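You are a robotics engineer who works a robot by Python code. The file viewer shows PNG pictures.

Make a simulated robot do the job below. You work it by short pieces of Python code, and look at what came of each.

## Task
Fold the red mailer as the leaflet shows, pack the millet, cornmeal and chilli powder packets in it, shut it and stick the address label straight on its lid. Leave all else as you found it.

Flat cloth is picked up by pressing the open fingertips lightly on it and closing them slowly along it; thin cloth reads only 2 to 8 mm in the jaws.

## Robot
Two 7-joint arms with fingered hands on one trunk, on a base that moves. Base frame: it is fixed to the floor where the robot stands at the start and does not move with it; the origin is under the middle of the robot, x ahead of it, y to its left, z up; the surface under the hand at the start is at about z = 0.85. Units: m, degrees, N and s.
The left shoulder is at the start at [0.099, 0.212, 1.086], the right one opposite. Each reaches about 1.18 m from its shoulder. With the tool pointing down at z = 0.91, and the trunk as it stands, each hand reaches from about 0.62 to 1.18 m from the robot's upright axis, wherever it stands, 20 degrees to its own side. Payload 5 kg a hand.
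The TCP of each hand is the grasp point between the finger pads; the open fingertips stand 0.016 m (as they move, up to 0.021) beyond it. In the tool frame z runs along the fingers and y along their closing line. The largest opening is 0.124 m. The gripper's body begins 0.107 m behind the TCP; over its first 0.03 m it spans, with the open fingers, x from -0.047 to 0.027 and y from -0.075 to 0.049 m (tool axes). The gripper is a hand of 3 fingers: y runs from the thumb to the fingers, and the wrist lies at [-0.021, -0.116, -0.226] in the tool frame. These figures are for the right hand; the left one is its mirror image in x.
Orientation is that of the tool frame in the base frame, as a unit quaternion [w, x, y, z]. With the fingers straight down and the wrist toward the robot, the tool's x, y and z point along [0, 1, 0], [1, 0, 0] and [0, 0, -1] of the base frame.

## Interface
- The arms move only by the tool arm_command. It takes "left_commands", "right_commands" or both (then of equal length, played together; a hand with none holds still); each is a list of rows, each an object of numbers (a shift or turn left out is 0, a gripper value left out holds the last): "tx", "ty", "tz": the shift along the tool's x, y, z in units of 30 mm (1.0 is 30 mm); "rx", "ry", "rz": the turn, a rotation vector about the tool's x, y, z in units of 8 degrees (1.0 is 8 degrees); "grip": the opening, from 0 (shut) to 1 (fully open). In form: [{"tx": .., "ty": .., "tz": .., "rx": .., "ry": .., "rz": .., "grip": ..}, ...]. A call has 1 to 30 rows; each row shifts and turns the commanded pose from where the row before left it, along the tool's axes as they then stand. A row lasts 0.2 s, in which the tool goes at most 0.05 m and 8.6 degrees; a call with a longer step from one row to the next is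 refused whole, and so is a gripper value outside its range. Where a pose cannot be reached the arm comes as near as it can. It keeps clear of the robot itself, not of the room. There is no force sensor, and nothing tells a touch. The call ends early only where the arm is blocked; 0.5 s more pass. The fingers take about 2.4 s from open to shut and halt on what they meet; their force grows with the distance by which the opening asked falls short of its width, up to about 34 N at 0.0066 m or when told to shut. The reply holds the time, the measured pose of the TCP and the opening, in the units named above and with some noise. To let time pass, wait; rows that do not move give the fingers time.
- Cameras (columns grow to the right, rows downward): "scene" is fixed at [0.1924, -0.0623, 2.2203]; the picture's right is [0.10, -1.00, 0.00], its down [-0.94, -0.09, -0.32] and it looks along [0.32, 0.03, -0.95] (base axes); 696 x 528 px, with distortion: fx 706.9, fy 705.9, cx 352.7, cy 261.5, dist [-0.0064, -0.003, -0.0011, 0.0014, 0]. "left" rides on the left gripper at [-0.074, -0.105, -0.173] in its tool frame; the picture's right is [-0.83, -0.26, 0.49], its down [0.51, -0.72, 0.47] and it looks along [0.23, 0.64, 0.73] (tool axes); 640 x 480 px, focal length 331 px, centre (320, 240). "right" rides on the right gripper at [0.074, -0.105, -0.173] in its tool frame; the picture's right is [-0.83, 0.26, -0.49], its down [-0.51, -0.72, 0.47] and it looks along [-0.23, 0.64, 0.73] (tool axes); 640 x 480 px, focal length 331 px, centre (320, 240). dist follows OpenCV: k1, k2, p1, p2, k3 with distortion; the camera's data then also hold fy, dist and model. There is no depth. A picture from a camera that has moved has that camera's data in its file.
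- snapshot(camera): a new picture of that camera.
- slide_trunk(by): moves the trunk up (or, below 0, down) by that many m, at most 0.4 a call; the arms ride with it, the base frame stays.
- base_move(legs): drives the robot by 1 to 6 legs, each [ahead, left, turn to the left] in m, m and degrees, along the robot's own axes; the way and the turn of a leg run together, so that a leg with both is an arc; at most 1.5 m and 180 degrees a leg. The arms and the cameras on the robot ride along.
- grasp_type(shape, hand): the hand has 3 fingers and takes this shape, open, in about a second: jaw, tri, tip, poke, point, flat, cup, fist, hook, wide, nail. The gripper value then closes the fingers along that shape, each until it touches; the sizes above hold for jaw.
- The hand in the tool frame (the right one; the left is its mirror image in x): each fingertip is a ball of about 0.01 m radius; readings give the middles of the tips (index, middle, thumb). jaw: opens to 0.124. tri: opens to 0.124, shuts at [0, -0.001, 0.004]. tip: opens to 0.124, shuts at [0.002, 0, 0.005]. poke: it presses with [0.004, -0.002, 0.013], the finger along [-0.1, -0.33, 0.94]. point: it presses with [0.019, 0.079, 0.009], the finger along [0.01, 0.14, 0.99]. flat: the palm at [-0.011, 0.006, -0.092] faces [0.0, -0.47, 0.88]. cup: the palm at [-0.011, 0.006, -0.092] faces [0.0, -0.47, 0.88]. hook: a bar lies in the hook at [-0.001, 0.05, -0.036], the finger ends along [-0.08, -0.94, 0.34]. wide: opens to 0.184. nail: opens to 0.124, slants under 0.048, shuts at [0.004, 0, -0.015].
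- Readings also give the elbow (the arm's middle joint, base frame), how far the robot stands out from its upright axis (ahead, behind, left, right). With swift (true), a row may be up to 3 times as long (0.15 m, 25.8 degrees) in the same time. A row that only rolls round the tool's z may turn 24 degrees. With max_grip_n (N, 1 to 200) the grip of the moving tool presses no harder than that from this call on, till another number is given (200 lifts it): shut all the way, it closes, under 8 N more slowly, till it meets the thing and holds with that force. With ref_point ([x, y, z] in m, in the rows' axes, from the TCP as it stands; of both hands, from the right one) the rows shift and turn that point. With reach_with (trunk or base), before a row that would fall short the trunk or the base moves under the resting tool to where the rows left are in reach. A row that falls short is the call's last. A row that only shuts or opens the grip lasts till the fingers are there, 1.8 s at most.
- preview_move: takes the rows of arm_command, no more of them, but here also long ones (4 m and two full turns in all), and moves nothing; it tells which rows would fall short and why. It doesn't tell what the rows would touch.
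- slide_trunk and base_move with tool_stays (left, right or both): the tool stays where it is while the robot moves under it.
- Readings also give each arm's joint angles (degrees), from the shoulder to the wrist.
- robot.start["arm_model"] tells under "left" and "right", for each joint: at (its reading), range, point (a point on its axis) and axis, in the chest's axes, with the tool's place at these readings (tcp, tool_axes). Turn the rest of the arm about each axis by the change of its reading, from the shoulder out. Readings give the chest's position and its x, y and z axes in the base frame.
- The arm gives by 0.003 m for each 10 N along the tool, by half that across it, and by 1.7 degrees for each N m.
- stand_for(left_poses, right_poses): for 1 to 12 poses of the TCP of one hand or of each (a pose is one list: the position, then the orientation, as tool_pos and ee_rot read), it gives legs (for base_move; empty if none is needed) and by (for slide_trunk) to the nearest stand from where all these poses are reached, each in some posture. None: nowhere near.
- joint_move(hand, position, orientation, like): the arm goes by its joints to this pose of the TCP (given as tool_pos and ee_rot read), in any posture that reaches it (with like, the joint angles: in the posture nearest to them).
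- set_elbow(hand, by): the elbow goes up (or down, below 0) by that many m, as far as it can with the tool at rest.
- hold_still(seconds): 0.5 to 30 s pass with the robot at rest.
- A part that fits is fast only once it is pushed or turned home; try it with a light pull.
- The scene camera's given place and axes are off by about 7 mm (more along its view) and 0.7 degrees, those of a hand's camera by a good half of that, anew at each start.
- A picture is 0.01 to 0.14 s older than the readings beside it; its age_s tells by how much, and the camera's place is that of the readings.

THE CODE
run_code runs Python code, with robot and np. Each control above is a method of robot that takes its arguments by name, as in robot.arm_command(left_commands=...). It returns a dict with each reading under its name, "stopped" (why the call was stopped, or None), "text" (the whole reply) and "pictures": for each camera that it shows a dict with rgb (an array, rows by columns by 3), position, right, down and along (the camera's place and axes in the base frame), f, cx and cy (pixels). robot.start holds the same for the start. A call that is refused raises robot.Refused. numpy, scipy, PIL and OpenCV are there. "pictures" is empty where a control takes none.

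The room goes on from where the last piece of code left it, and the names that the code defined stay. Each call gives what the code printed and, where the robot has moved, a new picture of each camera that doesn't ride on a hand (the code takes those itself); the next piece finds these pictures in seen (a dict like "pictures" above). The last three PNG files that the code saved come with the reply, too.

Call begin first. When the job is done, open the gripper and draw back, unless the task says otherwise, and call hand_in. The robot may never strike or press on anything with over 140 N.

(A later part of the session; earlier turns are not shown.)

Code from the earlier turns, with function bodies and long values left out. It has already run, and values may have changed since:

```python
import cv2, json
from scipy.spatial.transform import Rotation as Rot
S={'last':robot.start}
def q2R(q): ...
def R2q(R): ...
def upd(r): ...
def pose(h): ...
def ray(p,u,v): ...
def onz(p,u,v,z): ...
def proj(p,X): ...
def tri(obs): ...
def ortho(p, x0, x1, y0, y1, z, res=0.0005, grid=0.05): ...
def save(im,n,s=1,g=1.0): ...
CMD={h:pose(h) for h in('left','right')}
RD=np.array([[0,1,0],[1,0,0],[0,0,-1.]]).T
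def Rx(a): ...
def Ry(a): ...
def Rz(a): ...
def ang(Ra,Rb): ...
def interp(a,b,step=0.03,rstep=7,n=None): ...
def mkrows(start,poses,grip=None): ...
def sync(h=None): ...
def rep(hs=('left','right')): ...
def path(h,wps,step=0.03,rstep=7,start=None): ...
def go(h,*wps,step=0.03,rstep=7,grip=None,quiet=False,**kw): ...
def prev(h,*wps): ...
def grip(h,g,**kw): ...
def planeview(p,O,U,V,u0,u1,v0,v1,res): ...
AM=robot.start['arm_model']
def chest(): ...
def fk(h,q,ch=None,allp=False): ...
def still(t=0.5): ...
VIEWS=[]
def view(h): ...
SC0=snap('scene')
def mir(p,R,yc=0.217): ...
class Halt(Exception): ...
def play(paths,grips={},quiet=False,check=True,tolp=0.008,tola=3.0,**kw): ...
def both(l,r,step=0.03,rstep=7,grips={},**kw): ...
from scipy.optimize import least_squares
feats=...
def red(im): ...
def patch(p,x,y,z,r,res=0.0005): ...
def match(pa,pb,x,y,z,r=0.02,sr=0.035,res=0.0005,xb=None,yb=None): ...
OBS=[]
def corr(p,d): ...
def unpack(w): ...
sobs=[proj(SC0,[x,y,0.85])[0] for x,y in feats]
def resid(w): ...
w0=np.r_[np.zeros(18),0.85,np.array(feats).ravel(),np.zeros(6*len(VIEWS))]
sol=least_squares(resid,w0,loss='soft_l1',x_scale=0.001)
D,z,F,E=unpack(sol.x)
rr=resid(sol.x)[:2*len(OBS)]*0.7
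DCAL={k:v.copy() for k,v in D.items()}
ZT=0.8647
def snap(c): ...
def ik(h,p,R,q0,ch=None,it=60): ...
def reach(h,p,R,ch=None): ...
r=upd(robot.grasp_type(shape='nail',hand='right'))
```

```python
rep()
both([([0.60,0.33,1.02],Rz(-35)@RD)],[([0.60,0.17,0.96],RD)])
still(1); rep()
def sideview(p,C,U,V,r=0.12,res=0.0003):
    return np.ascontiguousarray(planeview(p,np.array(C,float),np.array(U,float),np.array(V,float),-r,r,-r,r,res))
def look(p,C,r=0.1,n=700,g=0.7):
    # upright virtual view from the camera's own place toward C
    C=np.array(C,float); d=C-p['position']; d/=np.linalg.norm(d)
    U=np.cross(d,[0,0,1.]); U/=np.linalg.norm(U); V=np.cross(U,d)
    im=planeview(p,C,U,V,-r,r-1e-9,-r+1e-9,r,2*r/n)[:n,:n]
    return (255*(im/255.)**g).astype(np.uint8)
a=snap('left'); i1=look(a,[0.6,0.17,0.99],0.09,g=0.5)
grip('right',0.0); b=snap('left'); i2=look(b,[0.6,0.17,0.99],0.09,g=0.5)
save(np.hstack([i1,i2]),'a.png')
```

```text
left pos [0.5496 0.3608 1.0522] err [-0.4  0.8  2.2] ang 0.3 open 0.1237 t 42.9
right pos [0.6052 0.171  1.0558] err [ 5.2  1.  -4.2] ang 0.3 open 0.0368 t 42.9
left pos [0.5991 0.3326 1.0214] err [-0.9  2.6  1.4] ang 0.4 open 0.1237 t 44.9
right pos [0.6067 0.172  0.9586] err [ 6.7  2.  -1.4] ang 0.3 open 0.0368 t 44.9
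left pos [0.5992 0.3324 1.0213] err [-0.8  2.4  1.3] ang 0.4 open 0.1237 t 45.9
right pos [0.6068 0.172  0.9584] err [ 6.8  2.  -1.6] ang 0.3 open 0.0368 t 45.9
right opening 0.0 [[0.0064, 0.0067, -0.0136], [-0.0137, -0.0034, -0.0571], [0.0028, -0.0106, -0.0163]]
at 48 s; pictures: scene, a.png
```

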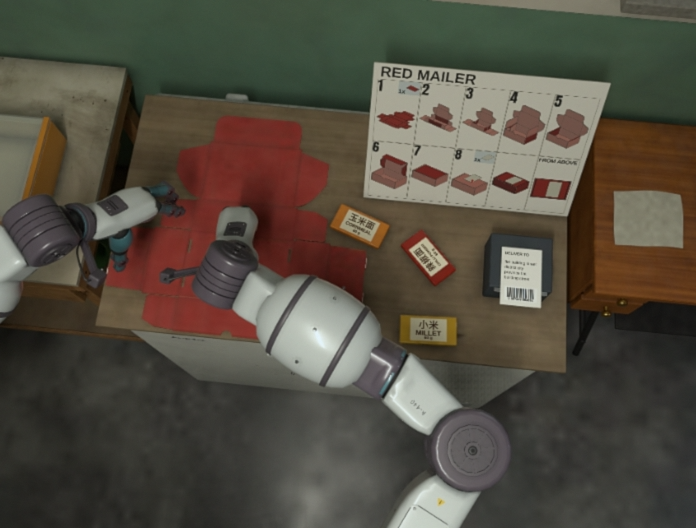

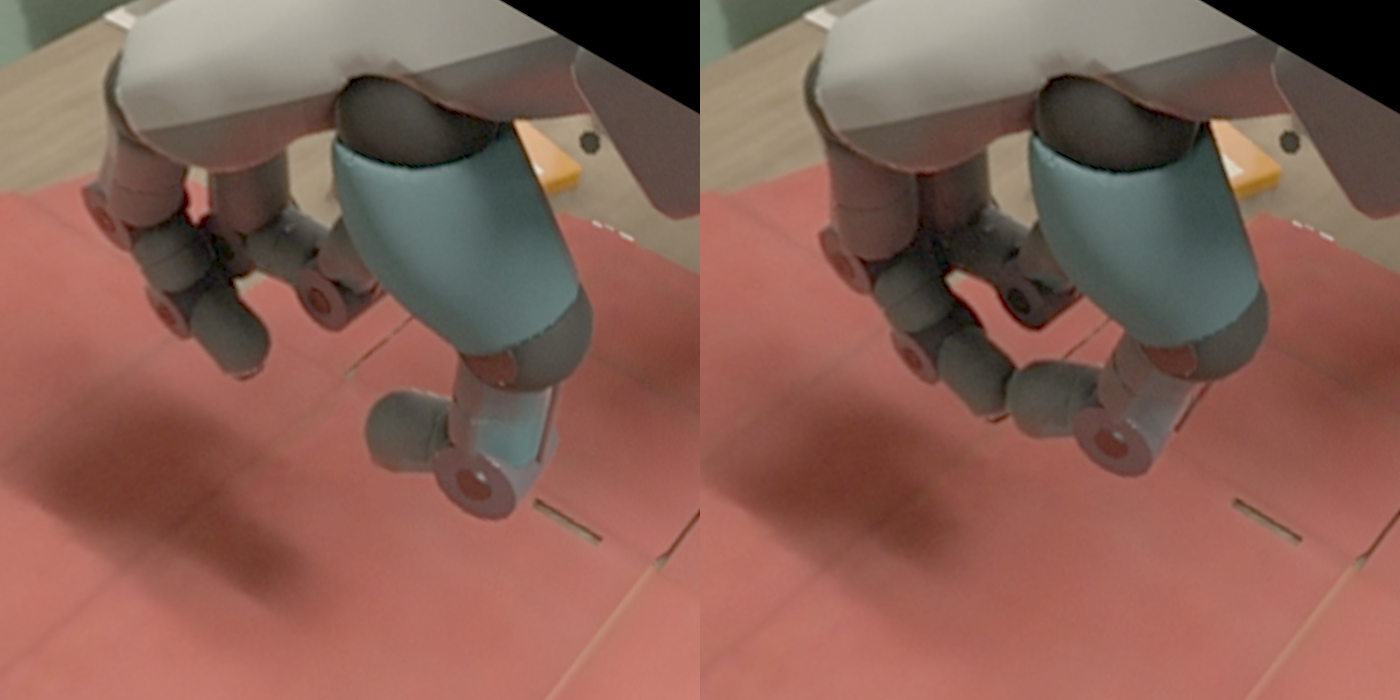

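```python
sync()
go('right',([0.55,-0.05,1.0],RD))
grip('left',0.0)
sync(); go('left',([0.60,0.24,0.90],RD)); still(); rep(['left'])
def tips(h):
    p,R=pose(h); return p+np.array(S['last'][h+'_fingertips'])@R.T
for z in np.arange(0.888,0.8715,-0.002):
    go('left',[0.60,0.24,z],quiet=True); still()
    p,R=pose('left'); print('%.4f'%z,p,fk('left',S['last']['left_joint angles'])[0],'ang %.2f'%ang(R,RD),S['last']['left_fingertips'],tips('left')[:,2]-0.01)
    if p[2]-z>0.0045: break
```

```text
right pos [ 0.5461 -0.0468  0.9994] err [-3.9  3.2 -0.6] ang 0.5 open 0.0 t 50.9
left opening 0.0003 [[-0.0082, 0.006, 0.0051], [0.0159, 0.0044, 0.0041], [0.0004, -0.0082, 0.0037]]
left pos [0.5982 0.2399 0.9027] err [-1.8 -0.1  2.7] ang 0.4 open 0.0003 t 57.5
left pos [0.5981 0.2398 0.9026] err [-1.9 -0.2  2.6] ang 0.4 open 0.0003 t 58.0
0.8880 [0.5995 0.24   0.8895] [0.5997 0.2406 0.8887] ang 0.36 [[-0.0078, 0.0059, 0.0051], [0.0137, 0.001, 0.0027], [0.0017, -0.005, 0.0023]] [0.8744 0.8767 0.8772]
0.8860 [0.5995 0.241  0.8867] [0.5998 0.2408 0.8855] ang 0.36 [[-0.0078, 0.0059, 0.0051], [0.0137, 0.001, 0.0027], [0.0017, -0.005, 0.0023]] [0.8716 0.8739 0.8744]
0.8840 [0.5996 0.2409 0.8856] [0.6    0.2407 0.8834] ang 0.36 [[-0.0078, 0.0059, 0.0051], [0.0137, 0.001, 0.0027], [0.0017, -0.005, 0.0023]] [0.8705 0.8728 0.8733]
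0.8820 [0.5992 0.2418 0.884 ] [0.5997 0.2412 0.8824] ang 0.36 [[-0.0078, 0.0059, 0.0051], [0.0137, 0.001, 0.0027], [0.0017, -0.005, 0.0023]] [0.8689 0.8712 0.8717]
0.8800 [0.5994 0.2419 0.8814] [0.5997 0.2409 0.8795] ang 0.36 [[-0.0078, 0.0059, 0.0051], [0.0137, 0.001, 0.0027], [0.0004, -0.0052, 0.0024]] [0.8663 0.8686 0.869 ]
0.8780 [0.5996 0.2416 0.8812] [0.6    0.2412 0.88  ] ang 0.32 [[-0.0078, 0.0059, 0.0051], [0.0137, 0.001, 0.0027], [0.0004, -0.0052, 0.0024]] [0.8661 0.8684 0.8688]
0.8760 [0.5996 0.2417 0.8811] [0.5994 0.2403 0.879 ] ang 0.51 [[-0.0078, 0.0059, 0.0051], [0.0137, 0.001, 0.0027], [0.0004, -0.0052, 0.0024]] [0.8661 0.8683 0.8687]
at 66 s; pictures: scene
```

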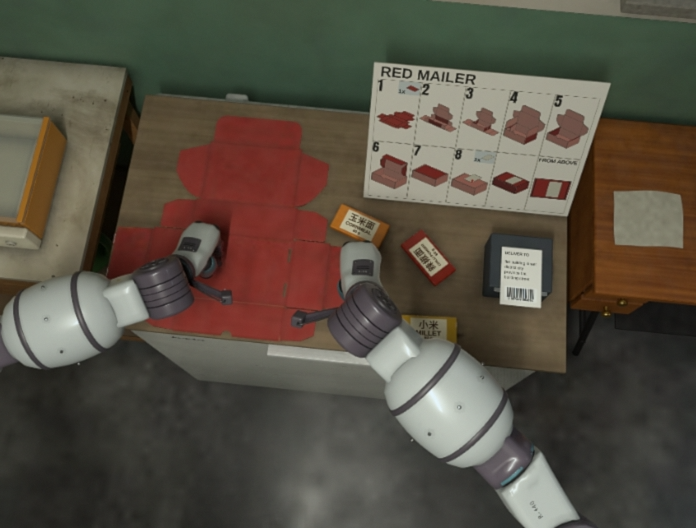

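```python
go('left',[0.60,0.24,0.93])
CV=[corr(corr(v,DCAL[v['hand']]),E[i]) for i,v in enumerate(VIEWS)]
def borth(p,c,yaw,z,u0,u1,v0,v1,res=0.0004,grid=0.02):
    # blank frame: u ahead, v left
    U=Rz(yaw)@np.array([1,0,0.]);V=Rz(yaw)@np.array([0,1,0.])
    im=np.ascontiguousarray(planeview(p,np.array([c[0],c[1],z]),-V,U,-v1,-v0,u0,u1,res))
    im=(255*(im/255.)**0.75).astype(np.uint8)
    for u in np.arange(np.ceil(u0/grid)*grid,u1,grid):
        r=int(round((u1-u)/res)); cv2.putText(im,'%d'%round(u*1000),(2,r+4),0,0.4,(255,255,0),1)
        for v in np.arange(np.ceil(v0/grid)*grid,v1,grid):
            cv2.drawMarker(im,(int(round((v1-v)/res)),r),(0,255,255),cv2.MARKER_CROSS,3,1)
    for v in np.arange(np.ceil(v0/grid)*grid,v1,grid):
        cv2.putText(im,'%d'%round(v*1000),(int(round((v1-v)/res))-12,12),0,0.4,(255,255,0),1)
    return im
C0=F[:4].mean(0); yaw0=np.degrees(np.arctan2(*( (F[0]+F[1]-F[2]-F[3])*[-1,1]))); print(C0,yaw0)
save(borth(CV[5],C0,yaw0,ZT,-0.16,0.36,-0.28,0.28),'a.png')
save(borth(CV[9],C0,yaw0,ZT,-0.16,0.36,-0.28,0.28),'b.png')
```

```text
left pos [0.5979 0.2425 0.9286] err [-2.1  2.5 -1.4] ang 0.4 open 0.0003 t 68.9
[0.6013 0.1948] -0.8523153215274796
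at 69 s; pictures: scene, a.png, b.png
```

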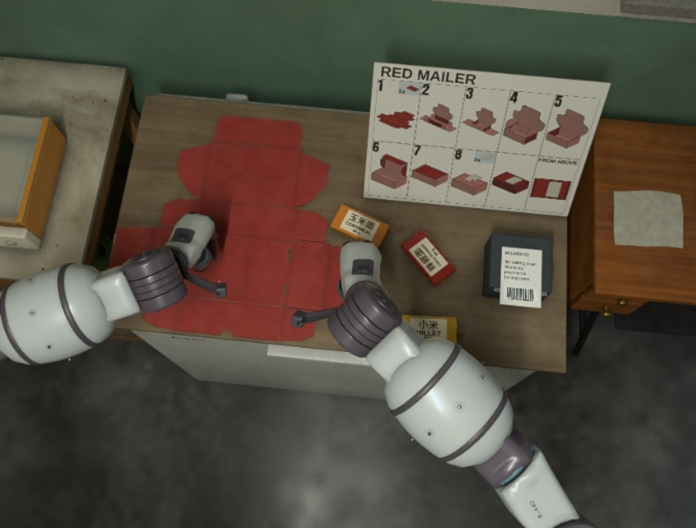

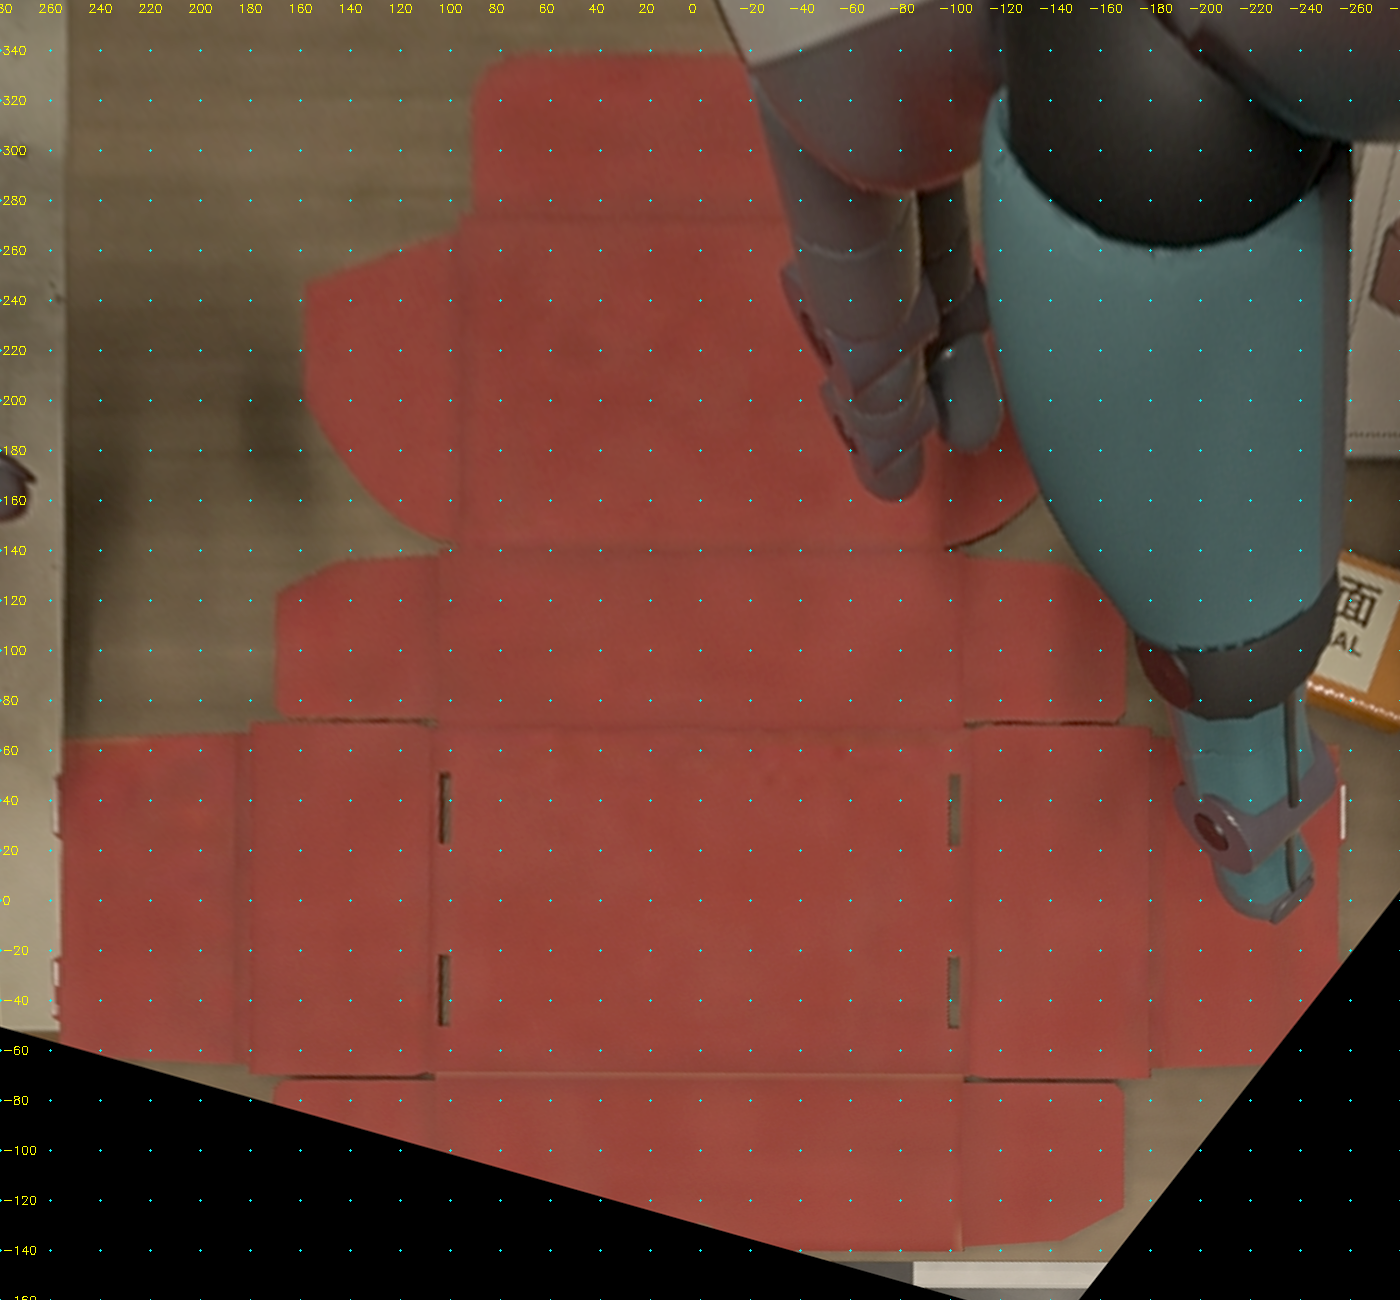

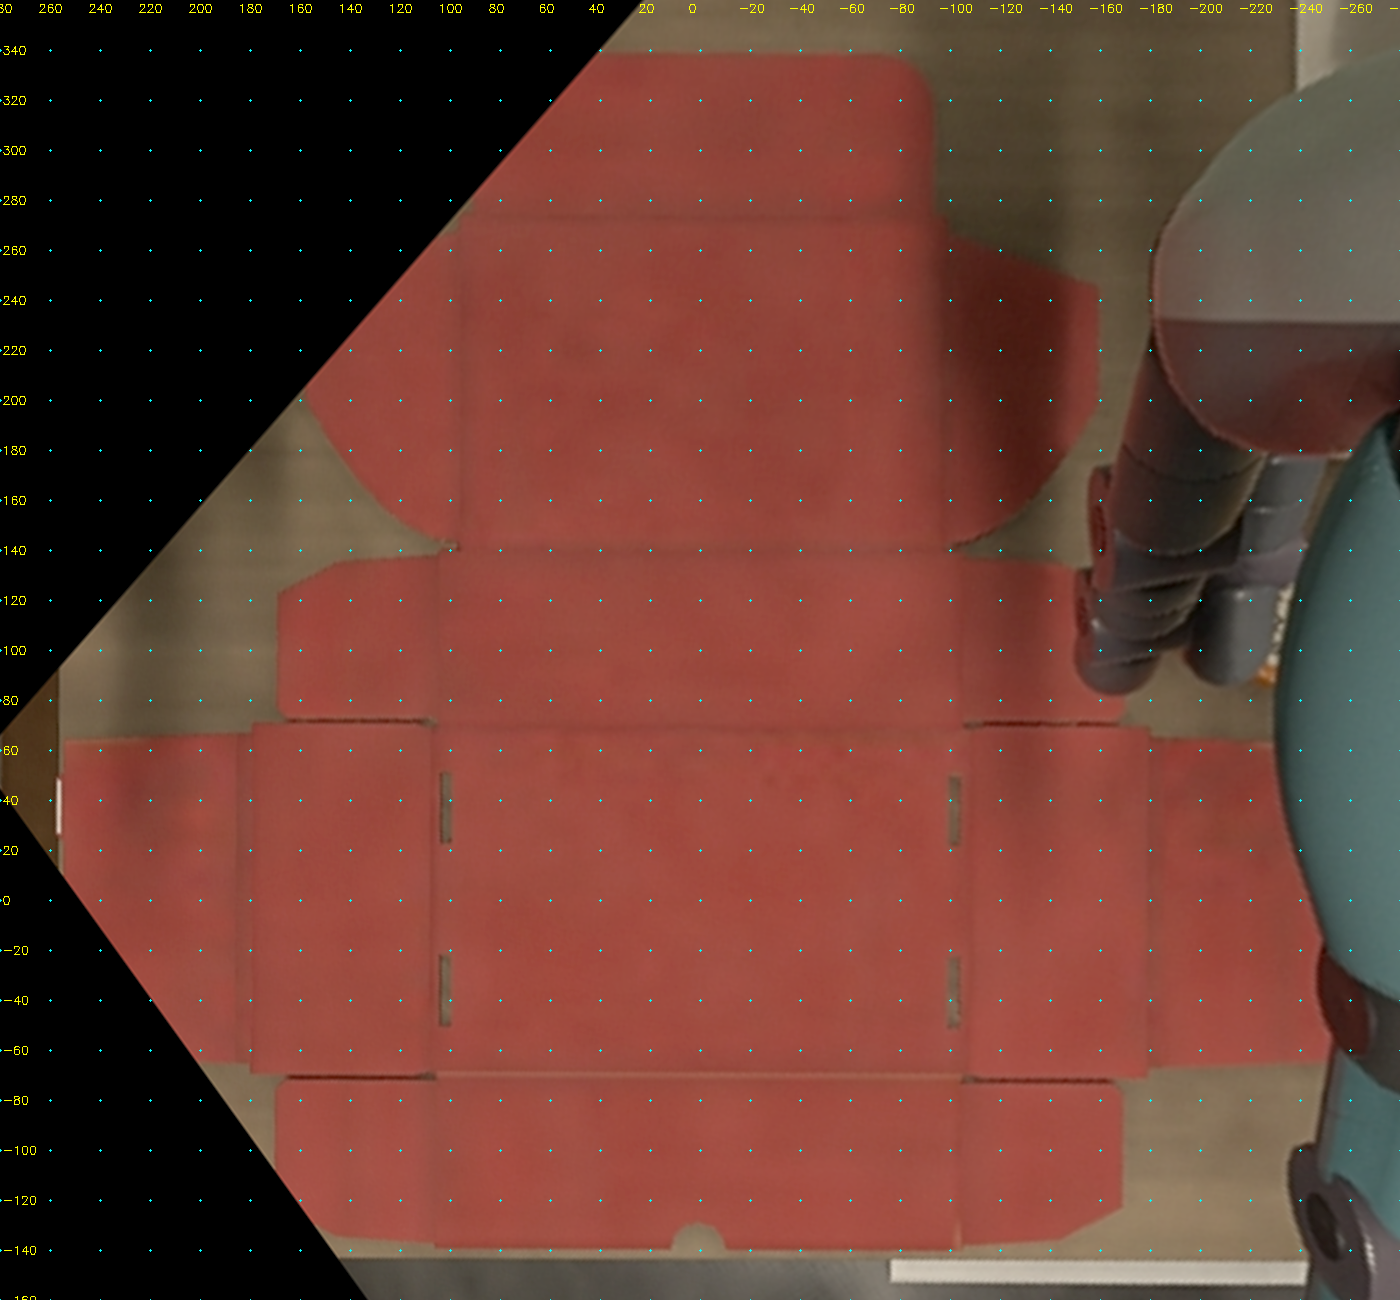

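```python
BOX={'c':np.array([C0[0],C0[1]+0.0005]),'yaw':yaw0}
ZB=0.864
def BR_(): return Rz(BOX['yaw'])
def W(u,v,w=0): return np.array([BOX['c'][0],BOX['c'][1],ZB])+BR_()@np.array([u,v,w])/1000.
def Bf(X): return (np.array(X)-np.array([BOX['c'][0],BOX['c'][1],ZB]))@BR_()*1000
A0=dict(F=0,B=0,L=0,T=0,FEl=0,FEr=0,BEl=0,BEr=0,Sl=0,Sr=0,Ml=0,Mr=0,Il=0,Ir=0,Dl=0,Dr=0)
def hinge(T,pt,ax,a):
    R=Rot.from_rotvec(np.array(ax,float)*np.radians(a)).as_matrix(); pt=np.array(pt,float)
    M=np.eye(4); M[:3,:3]=R; M[:3,3]=pt-R@pt; return T@M
def frames(A):
    T={'base':np.eye(4)}
    T['F']=hinge(T['base'],[-70,0,0],[0,1,0],A['F'])
    T['B']=hinge(T['base'],[70,0,0],[0,-1,0],A['B'])
    T['L']=hinge(T['B'],[141,0,0],[0,-1,0],A['L'])
    T['T']=hinge(T['L'],[273.5,0,0],[0,-1,0],A['T'])
    for s,k in((1,'l'),(-1,'r')):
        T['FE'+k]=hinge(T['F'],[0,s*104.5,0],[s,0,0],A['FE'+k])
        T['BE'+k]=hinge(T['B'],[0,s*104.5,0],[s,0,0],A['BE'+k])
        T['D'+k]=hinge(T['L'],[0,s*95.5,0],[s,0,0],A['D'+k])
        T['S'+k]=hinge(T['base'],[0,s*107.5,0],[s,0,0],A['S'+k])
        T['M'+k]=hinge(T['S'+k],[0,s*179,0],[s,0,0],A['M'+k])
        T['I'+k]=hinge(T['M'+k],[0,s*185.5,0],[s,0,0],A['I'+k])
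    return T
POLY={'base':[(-70,-107.5),(70,-107.5),(70,107.5),(-70,107.5)],'F':[(-70,-104.5),(-139.5,-104.5),(-139.5,-10),(-129,0),(-139.5,10),(-139.5,104.5),(-70,104.5)],
 'B':[(70,-104.5),(141,-104.5),(141,104.5),(70,104.5)],'L':[(141,-95.5),(273.5,-95.5),(273.5,95.5),(141,95.5)],
 'T':[(273.5,-92),(320,-92),(333,-87),(339,-75),(339,75),(333,87),(320,92),(273.5,92)]}
for s,k in((1,'l'),(-1,'r')):
    e=[(72.5,104.5),(72.5,167),(75,169.5),(123,169.5),(136,145),(138,104.5)]
    POLY['FE'+k]=[(-u,s*v) for u,v in e]; POLY['BE'+k]=[(u,s*v) for u,v in e]
    POLY['D'+k]=[(u,s*v) for u,v in [(142,95.5),(146,110),(156,125),(175,143),(200,159),(246,159),(266,98)]]
    POLY['S'+k]=[(u,s*v) for u,v in [(-70,107.5),(-70,179),(70,179),(70,107.5)]]
    POLY['M'+k]=[(u,s*v) for u,v in [(-67,179),(-67,185.5),(67,185.5),(67,179)]]
    POLY['I'+k]=[(u,s*v) for u,v in [(-67,185.5),(-64,255.5),(-48,255.5),(-48,259),(-25,259),(-25,255.5),(25,255.5),(25,259),(48,259),(48,255.5),(64,255.5),(67,185.5)]]
    for j,sg in enumerate((1,-1)): POLY['base_s%s%d'%(k,j)]=[(sg*22,s*99),(sg*51,s*99),(sg*51,s*104),(sg*22,s*104)]
def PT(A,k,u,v,w=0):
    q=frames(A)[k]@np.array([u,v,w,1.]); return W(*q[:3])
def overlay(p,A,s=2,g=0.75,keys=None,col=(0,255,255)):
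    im=cv2.resize((255*(p['rgb']/255.)**g).astype(np.uint8),None,fx=s,fy=s,interpolation=cv2.INTER_CUBIC); T=frames(A); o=im.copy()
    for k,pl in POLY.items():
        if keys and k.split('_')[0] not in keys: continue
        X=np.array([W(*(T[k.split('_')[0]]@np.array([u,v,0,1.]))[:3]) for u,v in pl])
        if np.min((X-p['position'])@p['along'])<0.02: continue
        uv=(proj(p,X)+0.5)*s-0.5
        cv2.polylines(o,[np.round(uv*16).astype(np.int32)],True,col,1,cv2.LINE_AA,4)
    return cv2.addWeighted(im,0.5,o,0.5,0)
ANG=dict(A0)
sync()
go('left',[0.61,0.197,0.89]); still(); sync('left'); go('left',[0.61,0.197,0.8788],step=0.004); still(); rep(['left'])
go('left',[0.58,0.197,0.8788],step=0.004); still(); rep(['left'])
go('left',[0.58,0.197,0.90],[0.58,0.33,0.96]); still()
BOX['c']=BOX['c']+[-0.03,0]
save(overlay(snap('left'),ANG),'a.png')
```

```text
left pos [0.611  0.1952 0.8914] err [ 1.  -1.8  1.4] ang 0.2 open 0.0003 t 72.0
left pos [0.6104 0.1964 0.8801] err [ 0.4 -0.6  1.3] ang 0.1 open 0.0003 t 73.9
left pos [0.6104 0.1964 0.8801] err [ 0.4 -0.6  1.3] ang 0.2 open 0.0003 t 74.5
left pos [0.5817 0.1973 0.8804] err [1.7 0.3 1.6] ang 0.3 open 0.0003 t 76.6
left pos [0.5813 0.1973 0.8804] err [1.3 0.3 1.6] ang 0.2 open 0.0003 t 77.2
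left pos [0.5801 0.33   0.9619] err [0.1 0.  1.9] ang 0.2 open 0.0003 t 78.9
at 80 s; pictures: scene, a.png
```

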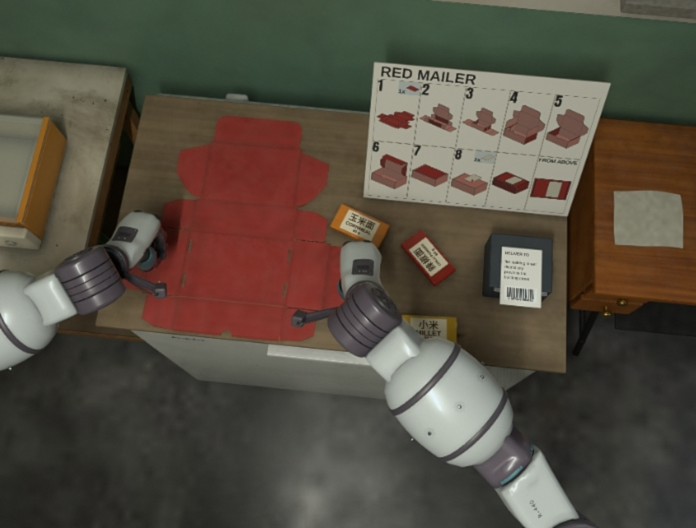

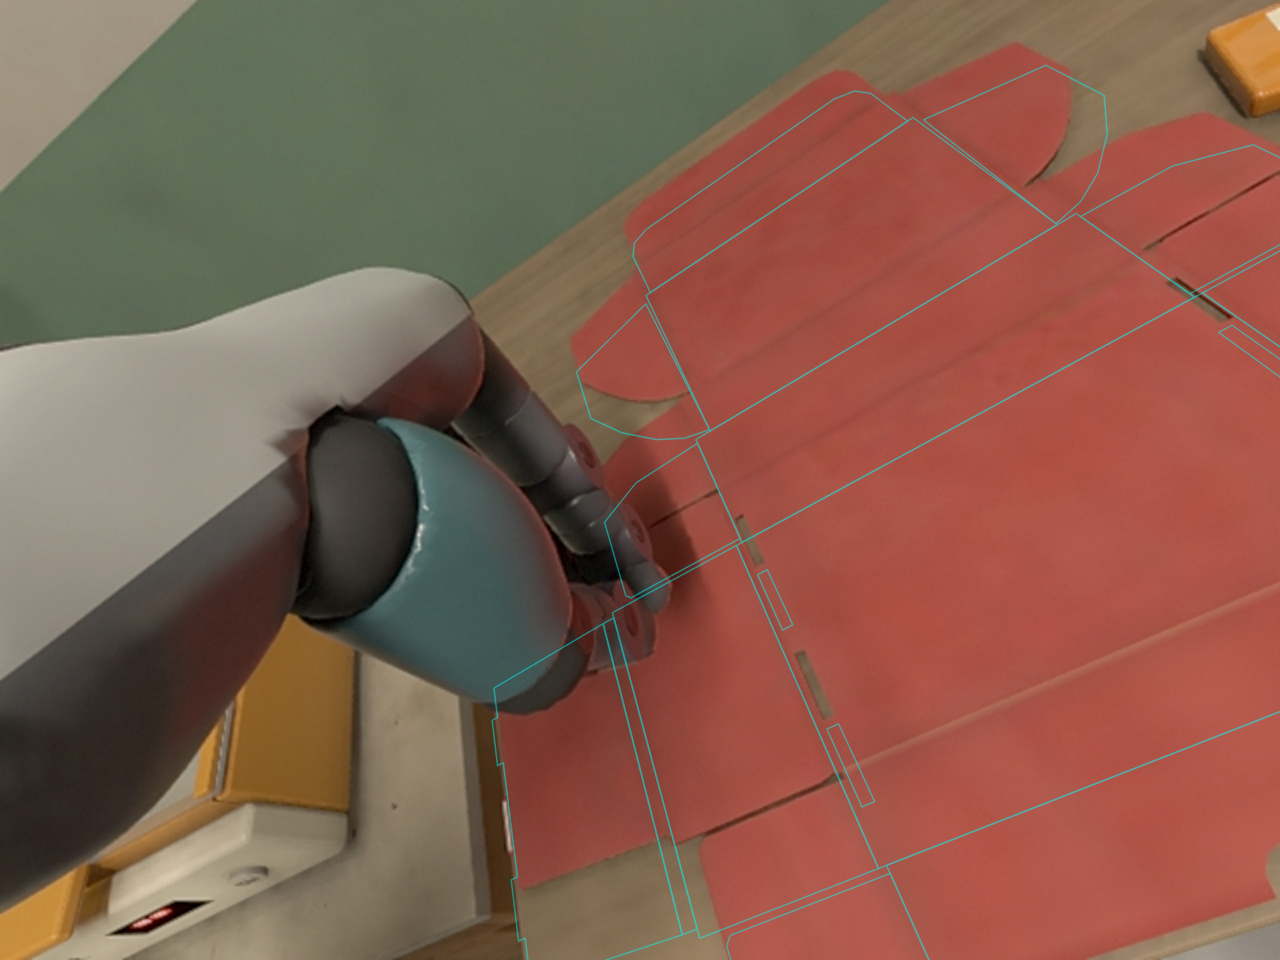

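```python
BOX['c']=BOX['c']+[0.03,0]
go('left',[0.61,0.197,0.90],[0.61,0.197,0.885]); still()
for z in (0.881,0.879,0.877,0.875):
    go('left',[0.61,0.197,z],quiet=True); print(z,pose('left')[0],S['last']['left_fingertips'])
a=snap('left')
go('left',[0.595,0.197,0.875],step=0.003); still(); rep(['left'])
b=snap('left')
save(np.hstack([overlay(a,ANG,1),overlay(b,ANG,1)]),'a.png')
```

```text
left pos [0.6103 0.1976 0.885 ] err [0.3 0.6 0. ] ang 0.2 open 0.0003 t 83.2
0.881 [0.611  0.1962 0.8815] [[-0.0078, 0.0059, 0.0051], [0.0137, 0.001, 0.0027], [0.0012, -0.0051, 0.0011]]
0.879 [0.6113 0.1957 0.88  ] [[-0.0078, 0.0059, 0.0051], [0.0137, 0.001, 0.0027], [0.0012, -0.0051, 0.0011]]
0.877 [0.6118 0.1958 0.8797] [[-0.0075, 0.0038, 0.0049], [0.0137, 0.001, 0.0027], [0.0006, -0.006, 0.0022]]
0.875 [0.6118 0.1959 0.8796] [[-0.0075, 0.0038, 0.0049], [0.0137, 0.001, 0.0027], [0.0006, -0.006, 0.0022]]
left pos [0.5962 0.1989 0.8808] err [1.2 1.9 5.8] ang 0.5 open 0.0003 t 87.6
left pos [0.5962 0.1989 0.8808] err [1.2 1.9 5.8] ang 0.5 open 0.0003 t 88.2
at 88 s; pictures: scene, a.png
```

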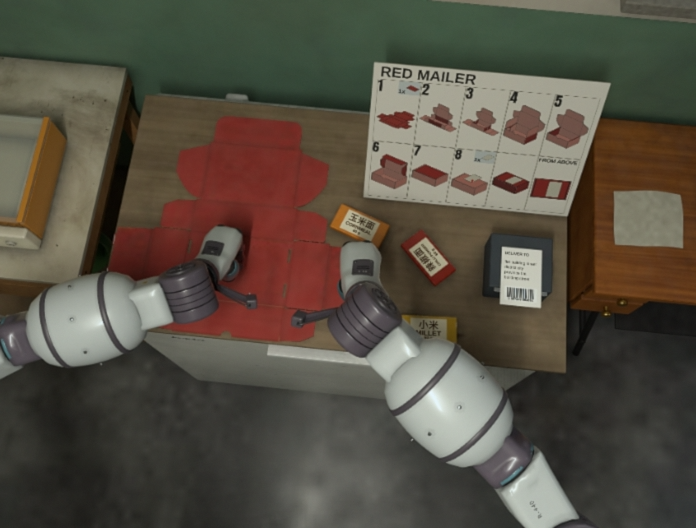

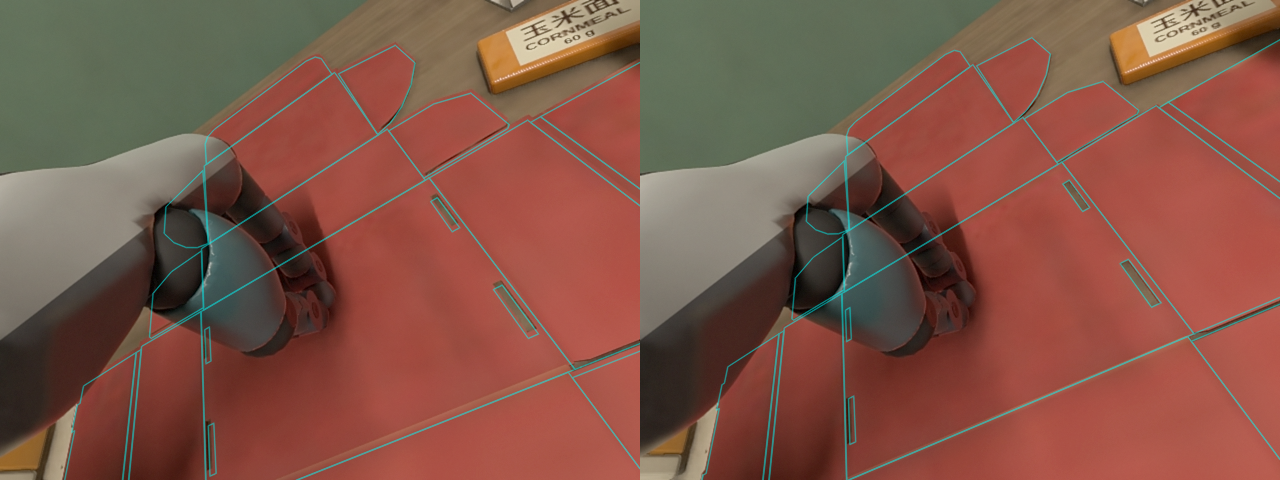

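```python
go('left',[0.61,0.197,0.90]); grip('left',1.0); still(); sync('left')
go('left',([0.62,0.195,0.885],RD)); still()
for z in (0.881,0.879,0.877):
    go('left',[0.62,0.195,z],quiet=True); print(z,pose('left')[0],S['last']['left_fingertips'])
a=snap('left')
go('left',[0.605,0.195,0.877],step=0.003); still(); rep(['left'])
b=snap('left')
save(np.hstack([overlay(a,ANG,1),overlay(b,ANG,1)]),'a.png')
```

```text
left pos [0.6081 0.1988 0.9003] err [-1.9  1.8  0.3] ang 0.1 open 0.0003 t 91.1
left opening 0.1165 [[-0.0085, 0.0709, 0.0043], [0.0142, 0.0719, 0.0044], [-0.0005, -0.0723, 0.0021]]
left pos [0.621  0.1957 0.8825] err [ 1.   0.7 -2.5] ang 0.4 open 0.1165 t 97.5
0.881 [0.6216 0.1962 0.881 ] [[-0.0085, 0.0709, 0.0043], [0.0142, 0.0719, 0.0044], [-0.0005, -0.0723, 0.0021]]
0.879 [0.6205 0.1939 0.8802] [[-0.0085, 0.0709, 0.0043], [0.0154, 0.0715, 0.0039], [-0.0005, -0.0723, 0.0021]]
0.877 [0.6213 0.1931 0.8797] [[-0.0085, 0.0709, 0.0043], [0.0162, 0.0713, 0.005], [-0.0005, -0.0723, 0.0021]]
left pos [0.6082 0.1941 0.8797] err [ 3.2 -0.9  2.7] ang 1.1 open 0.1171 t 101.5
left pos [0.608  0.1942 0.8794] err [ 3.  -0.8  2.4] ang 0.9 open 0.1155 t 102.1
at 102 s; pictures: scene, a.png
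```

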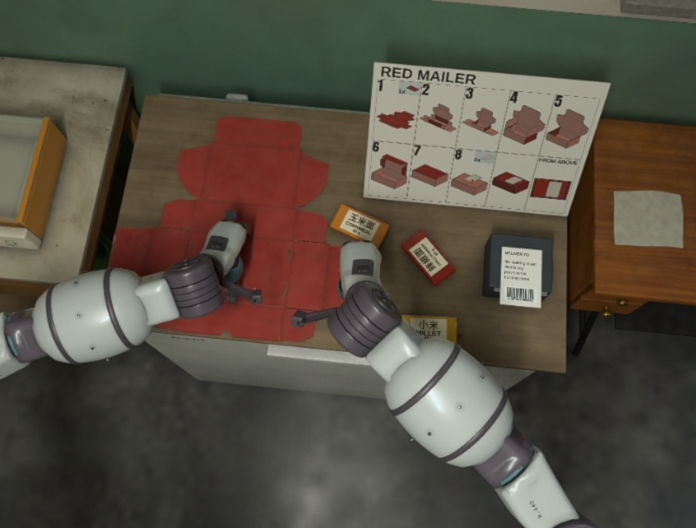

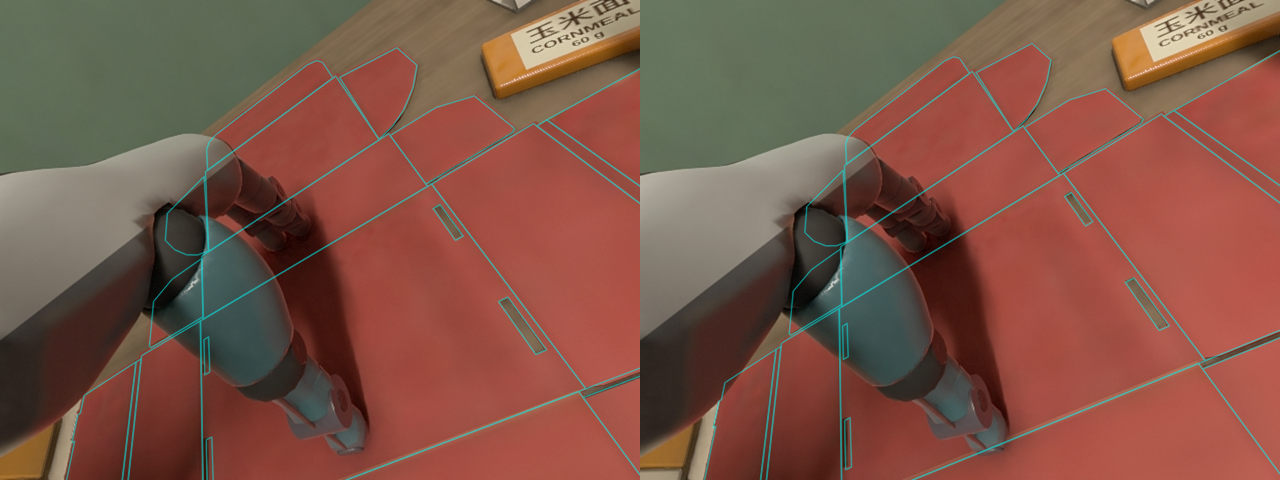

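```python
go('left',[0.605,0.195,0.92],[0.55,0.33,1.0]); 
go('left',([0.57,0.31,1.02],Ry(-50)@RD))
sync('right'); grip('right',0.3)
prev('right',([0.49,0.16,1.045],Rz(50)@RD))
print(reach('right',[0.49,0.16,1.045],Rz(50)@RD))
```

```text
left pos [0.551  0.3276 0.9983] err [ 1.  -2.4 -1.7] ang 0.2 open 0.1169 t 106.4
left pos [0.573  0.3074 1.0204] err [ 3.  -2.6  0.4] ang 0.3 open 0.1169 t 108.5
right opening 0.0372 [[0.0035, 0.0297, -0.014], [-0.0133, -0.0037, -0.057], [0.0025, -0.0291, -0.0158]]
every row is in reach
right fingertips at the last pose, as now bent (base frame): [[0.504, 0.182, 1.057], [0.496, 0.145, 1.101], [0.468, 0.136, 1.06]]
(array([ 131.,   43.,  -73.,  107.,  -90.,   73., -166.]), np.float64(0.0001), np.float64(6.5))
at 110 s; pictures: scene
```

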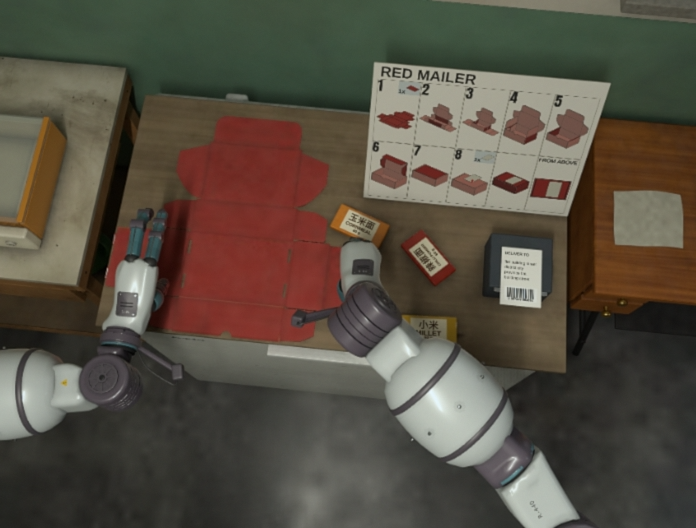

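```python
go('right',([0.48,0.16,1.035],Rz(50)@RD)); still(1)
def toolview(p,h,C=(0,0,-0.02),r=0.05,n=900,g=0.45):
    pp,R=pose(h); im=np.ascontiguousarray(planeview(p,pp+R@np.array(C),-R[:,1],-R[:,2],-r,r-1e-9,-r+1e-9,r,2*r/n))
    im=(255*(im/255.)**g).astype(np.uint8); k=n/(2*r)
    for y in np.arange(-0.2,0.2,0.01):
        for z in np.arange(-0.2,0.1,0.01):
            cv2.drawMarker(im,(int((r-(y-C[1]))*k),int((r+(z-C[2]))*k)),(0,255,255),cv2.MARKER_CROSS,5,1)
    for t in S['last'][h+'_fingertips']: cv2.circle(im,(int((r-(t[1]-C[1]))*k),int((r+(t[2]-C[2]))*k)),int(0.01*k),(0,255,0),1)
    return im
a=snap('left'); save(a,'a.png',2,0.5); save(toolview(a,'right',(0.003,0,-0.02),0.06,1100),'b.png')
```

```text
right pos [0.4793 0.1548 1.0316] err [-0.7 -5.2 -3.4] ang 0.4 open 0.0365 t 114.4
at 115 s; pictures: scene, a.png, b.png
```

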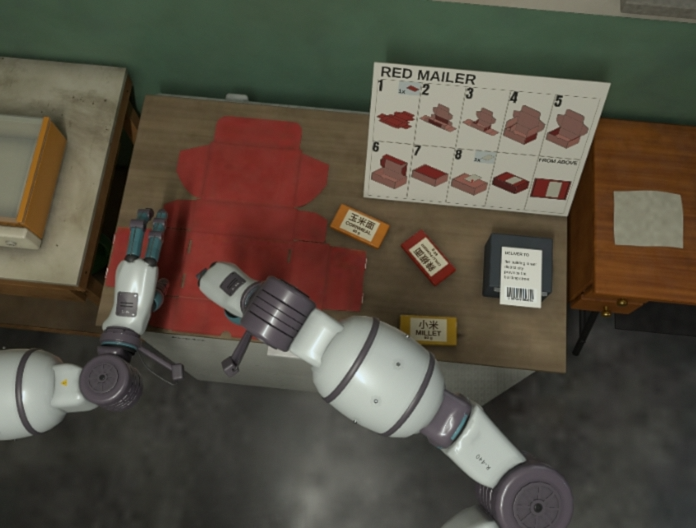

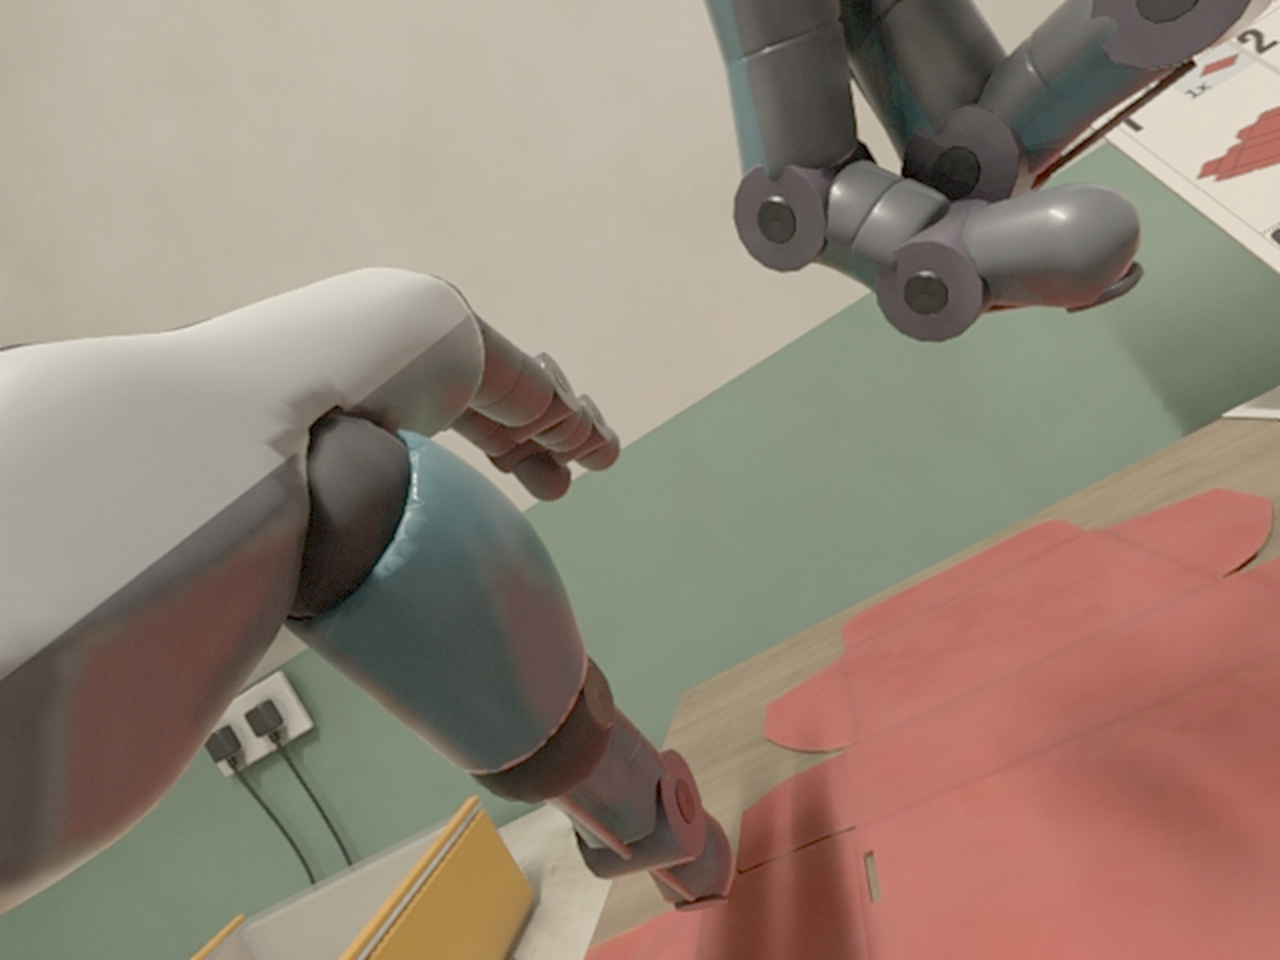

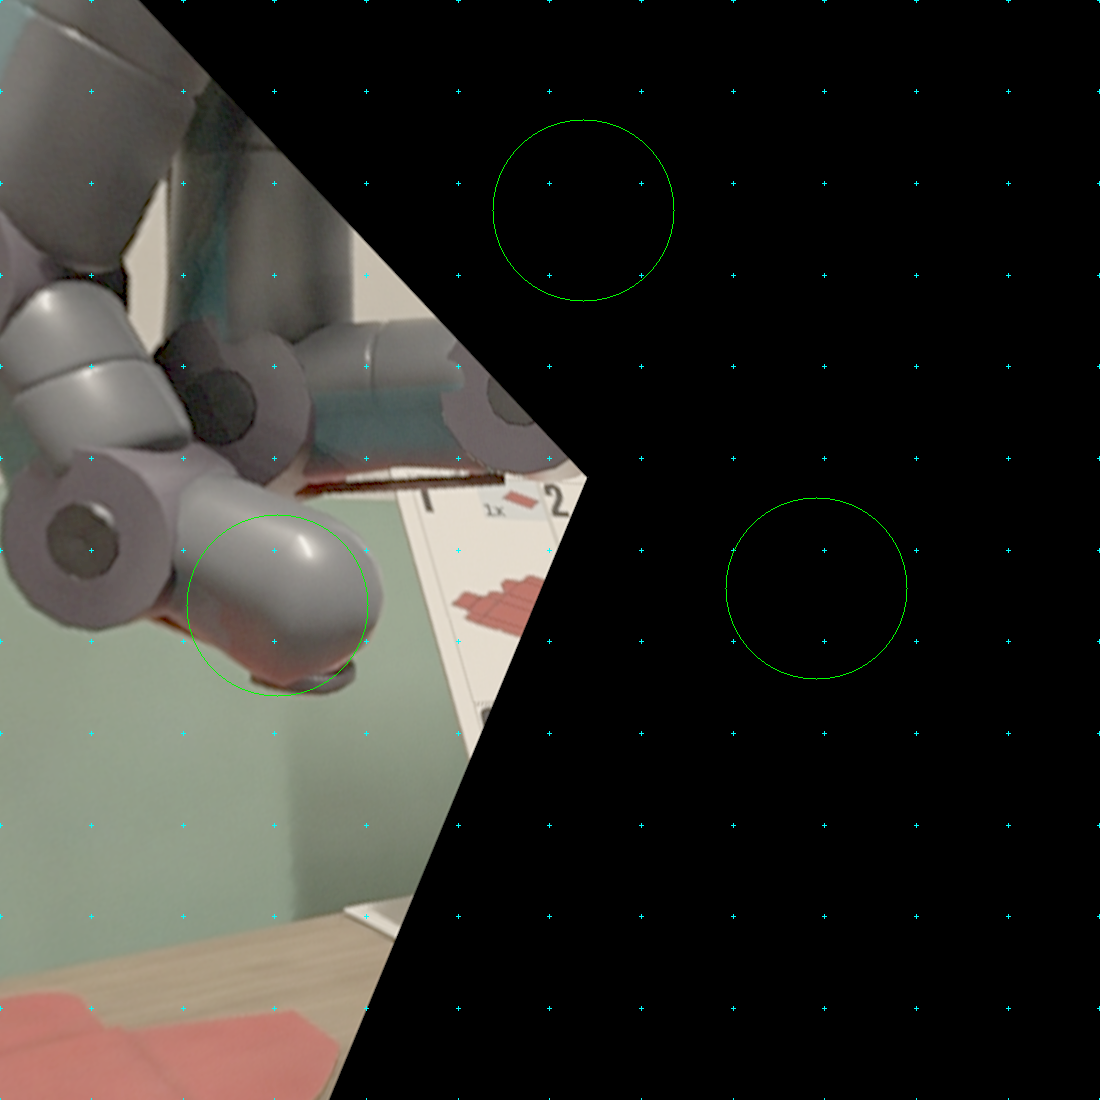

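```python
both([([0.62,0.36,1.05],Rz(20)@RD)],[([0.50,0.0,1.05],RD)])
still(); a=snap('left'); c=snap('right'); sc=snap('scene')
go('left',([0.74,0.30,1.10],Rz(10)@Ry(-10)@RD)); still(); b=snap('left')
save(a,'a.png',2,0.7); save(b,'b.png',2,0.7); save(c,'c.png',2,0.7)
```

```text
left pos [0.6227 0.3562 1.0505] err [ 2.7 -3.8  0.5] ang 0.2 open 0.1169 t 119.6
right pos [ 0.5003 -0.0026  1.0502] err [ 0.3 -2.6  0.2] ang 0.3 open 0.0365 t 119.6
left pos [0.7419 0.2971 1.0976] err [ 1.9 -2.9 -2.4] ang 0.6 open 0.1169 t 121.8
at 122 s; pictures: scene, a.png, b.png, c.png
```

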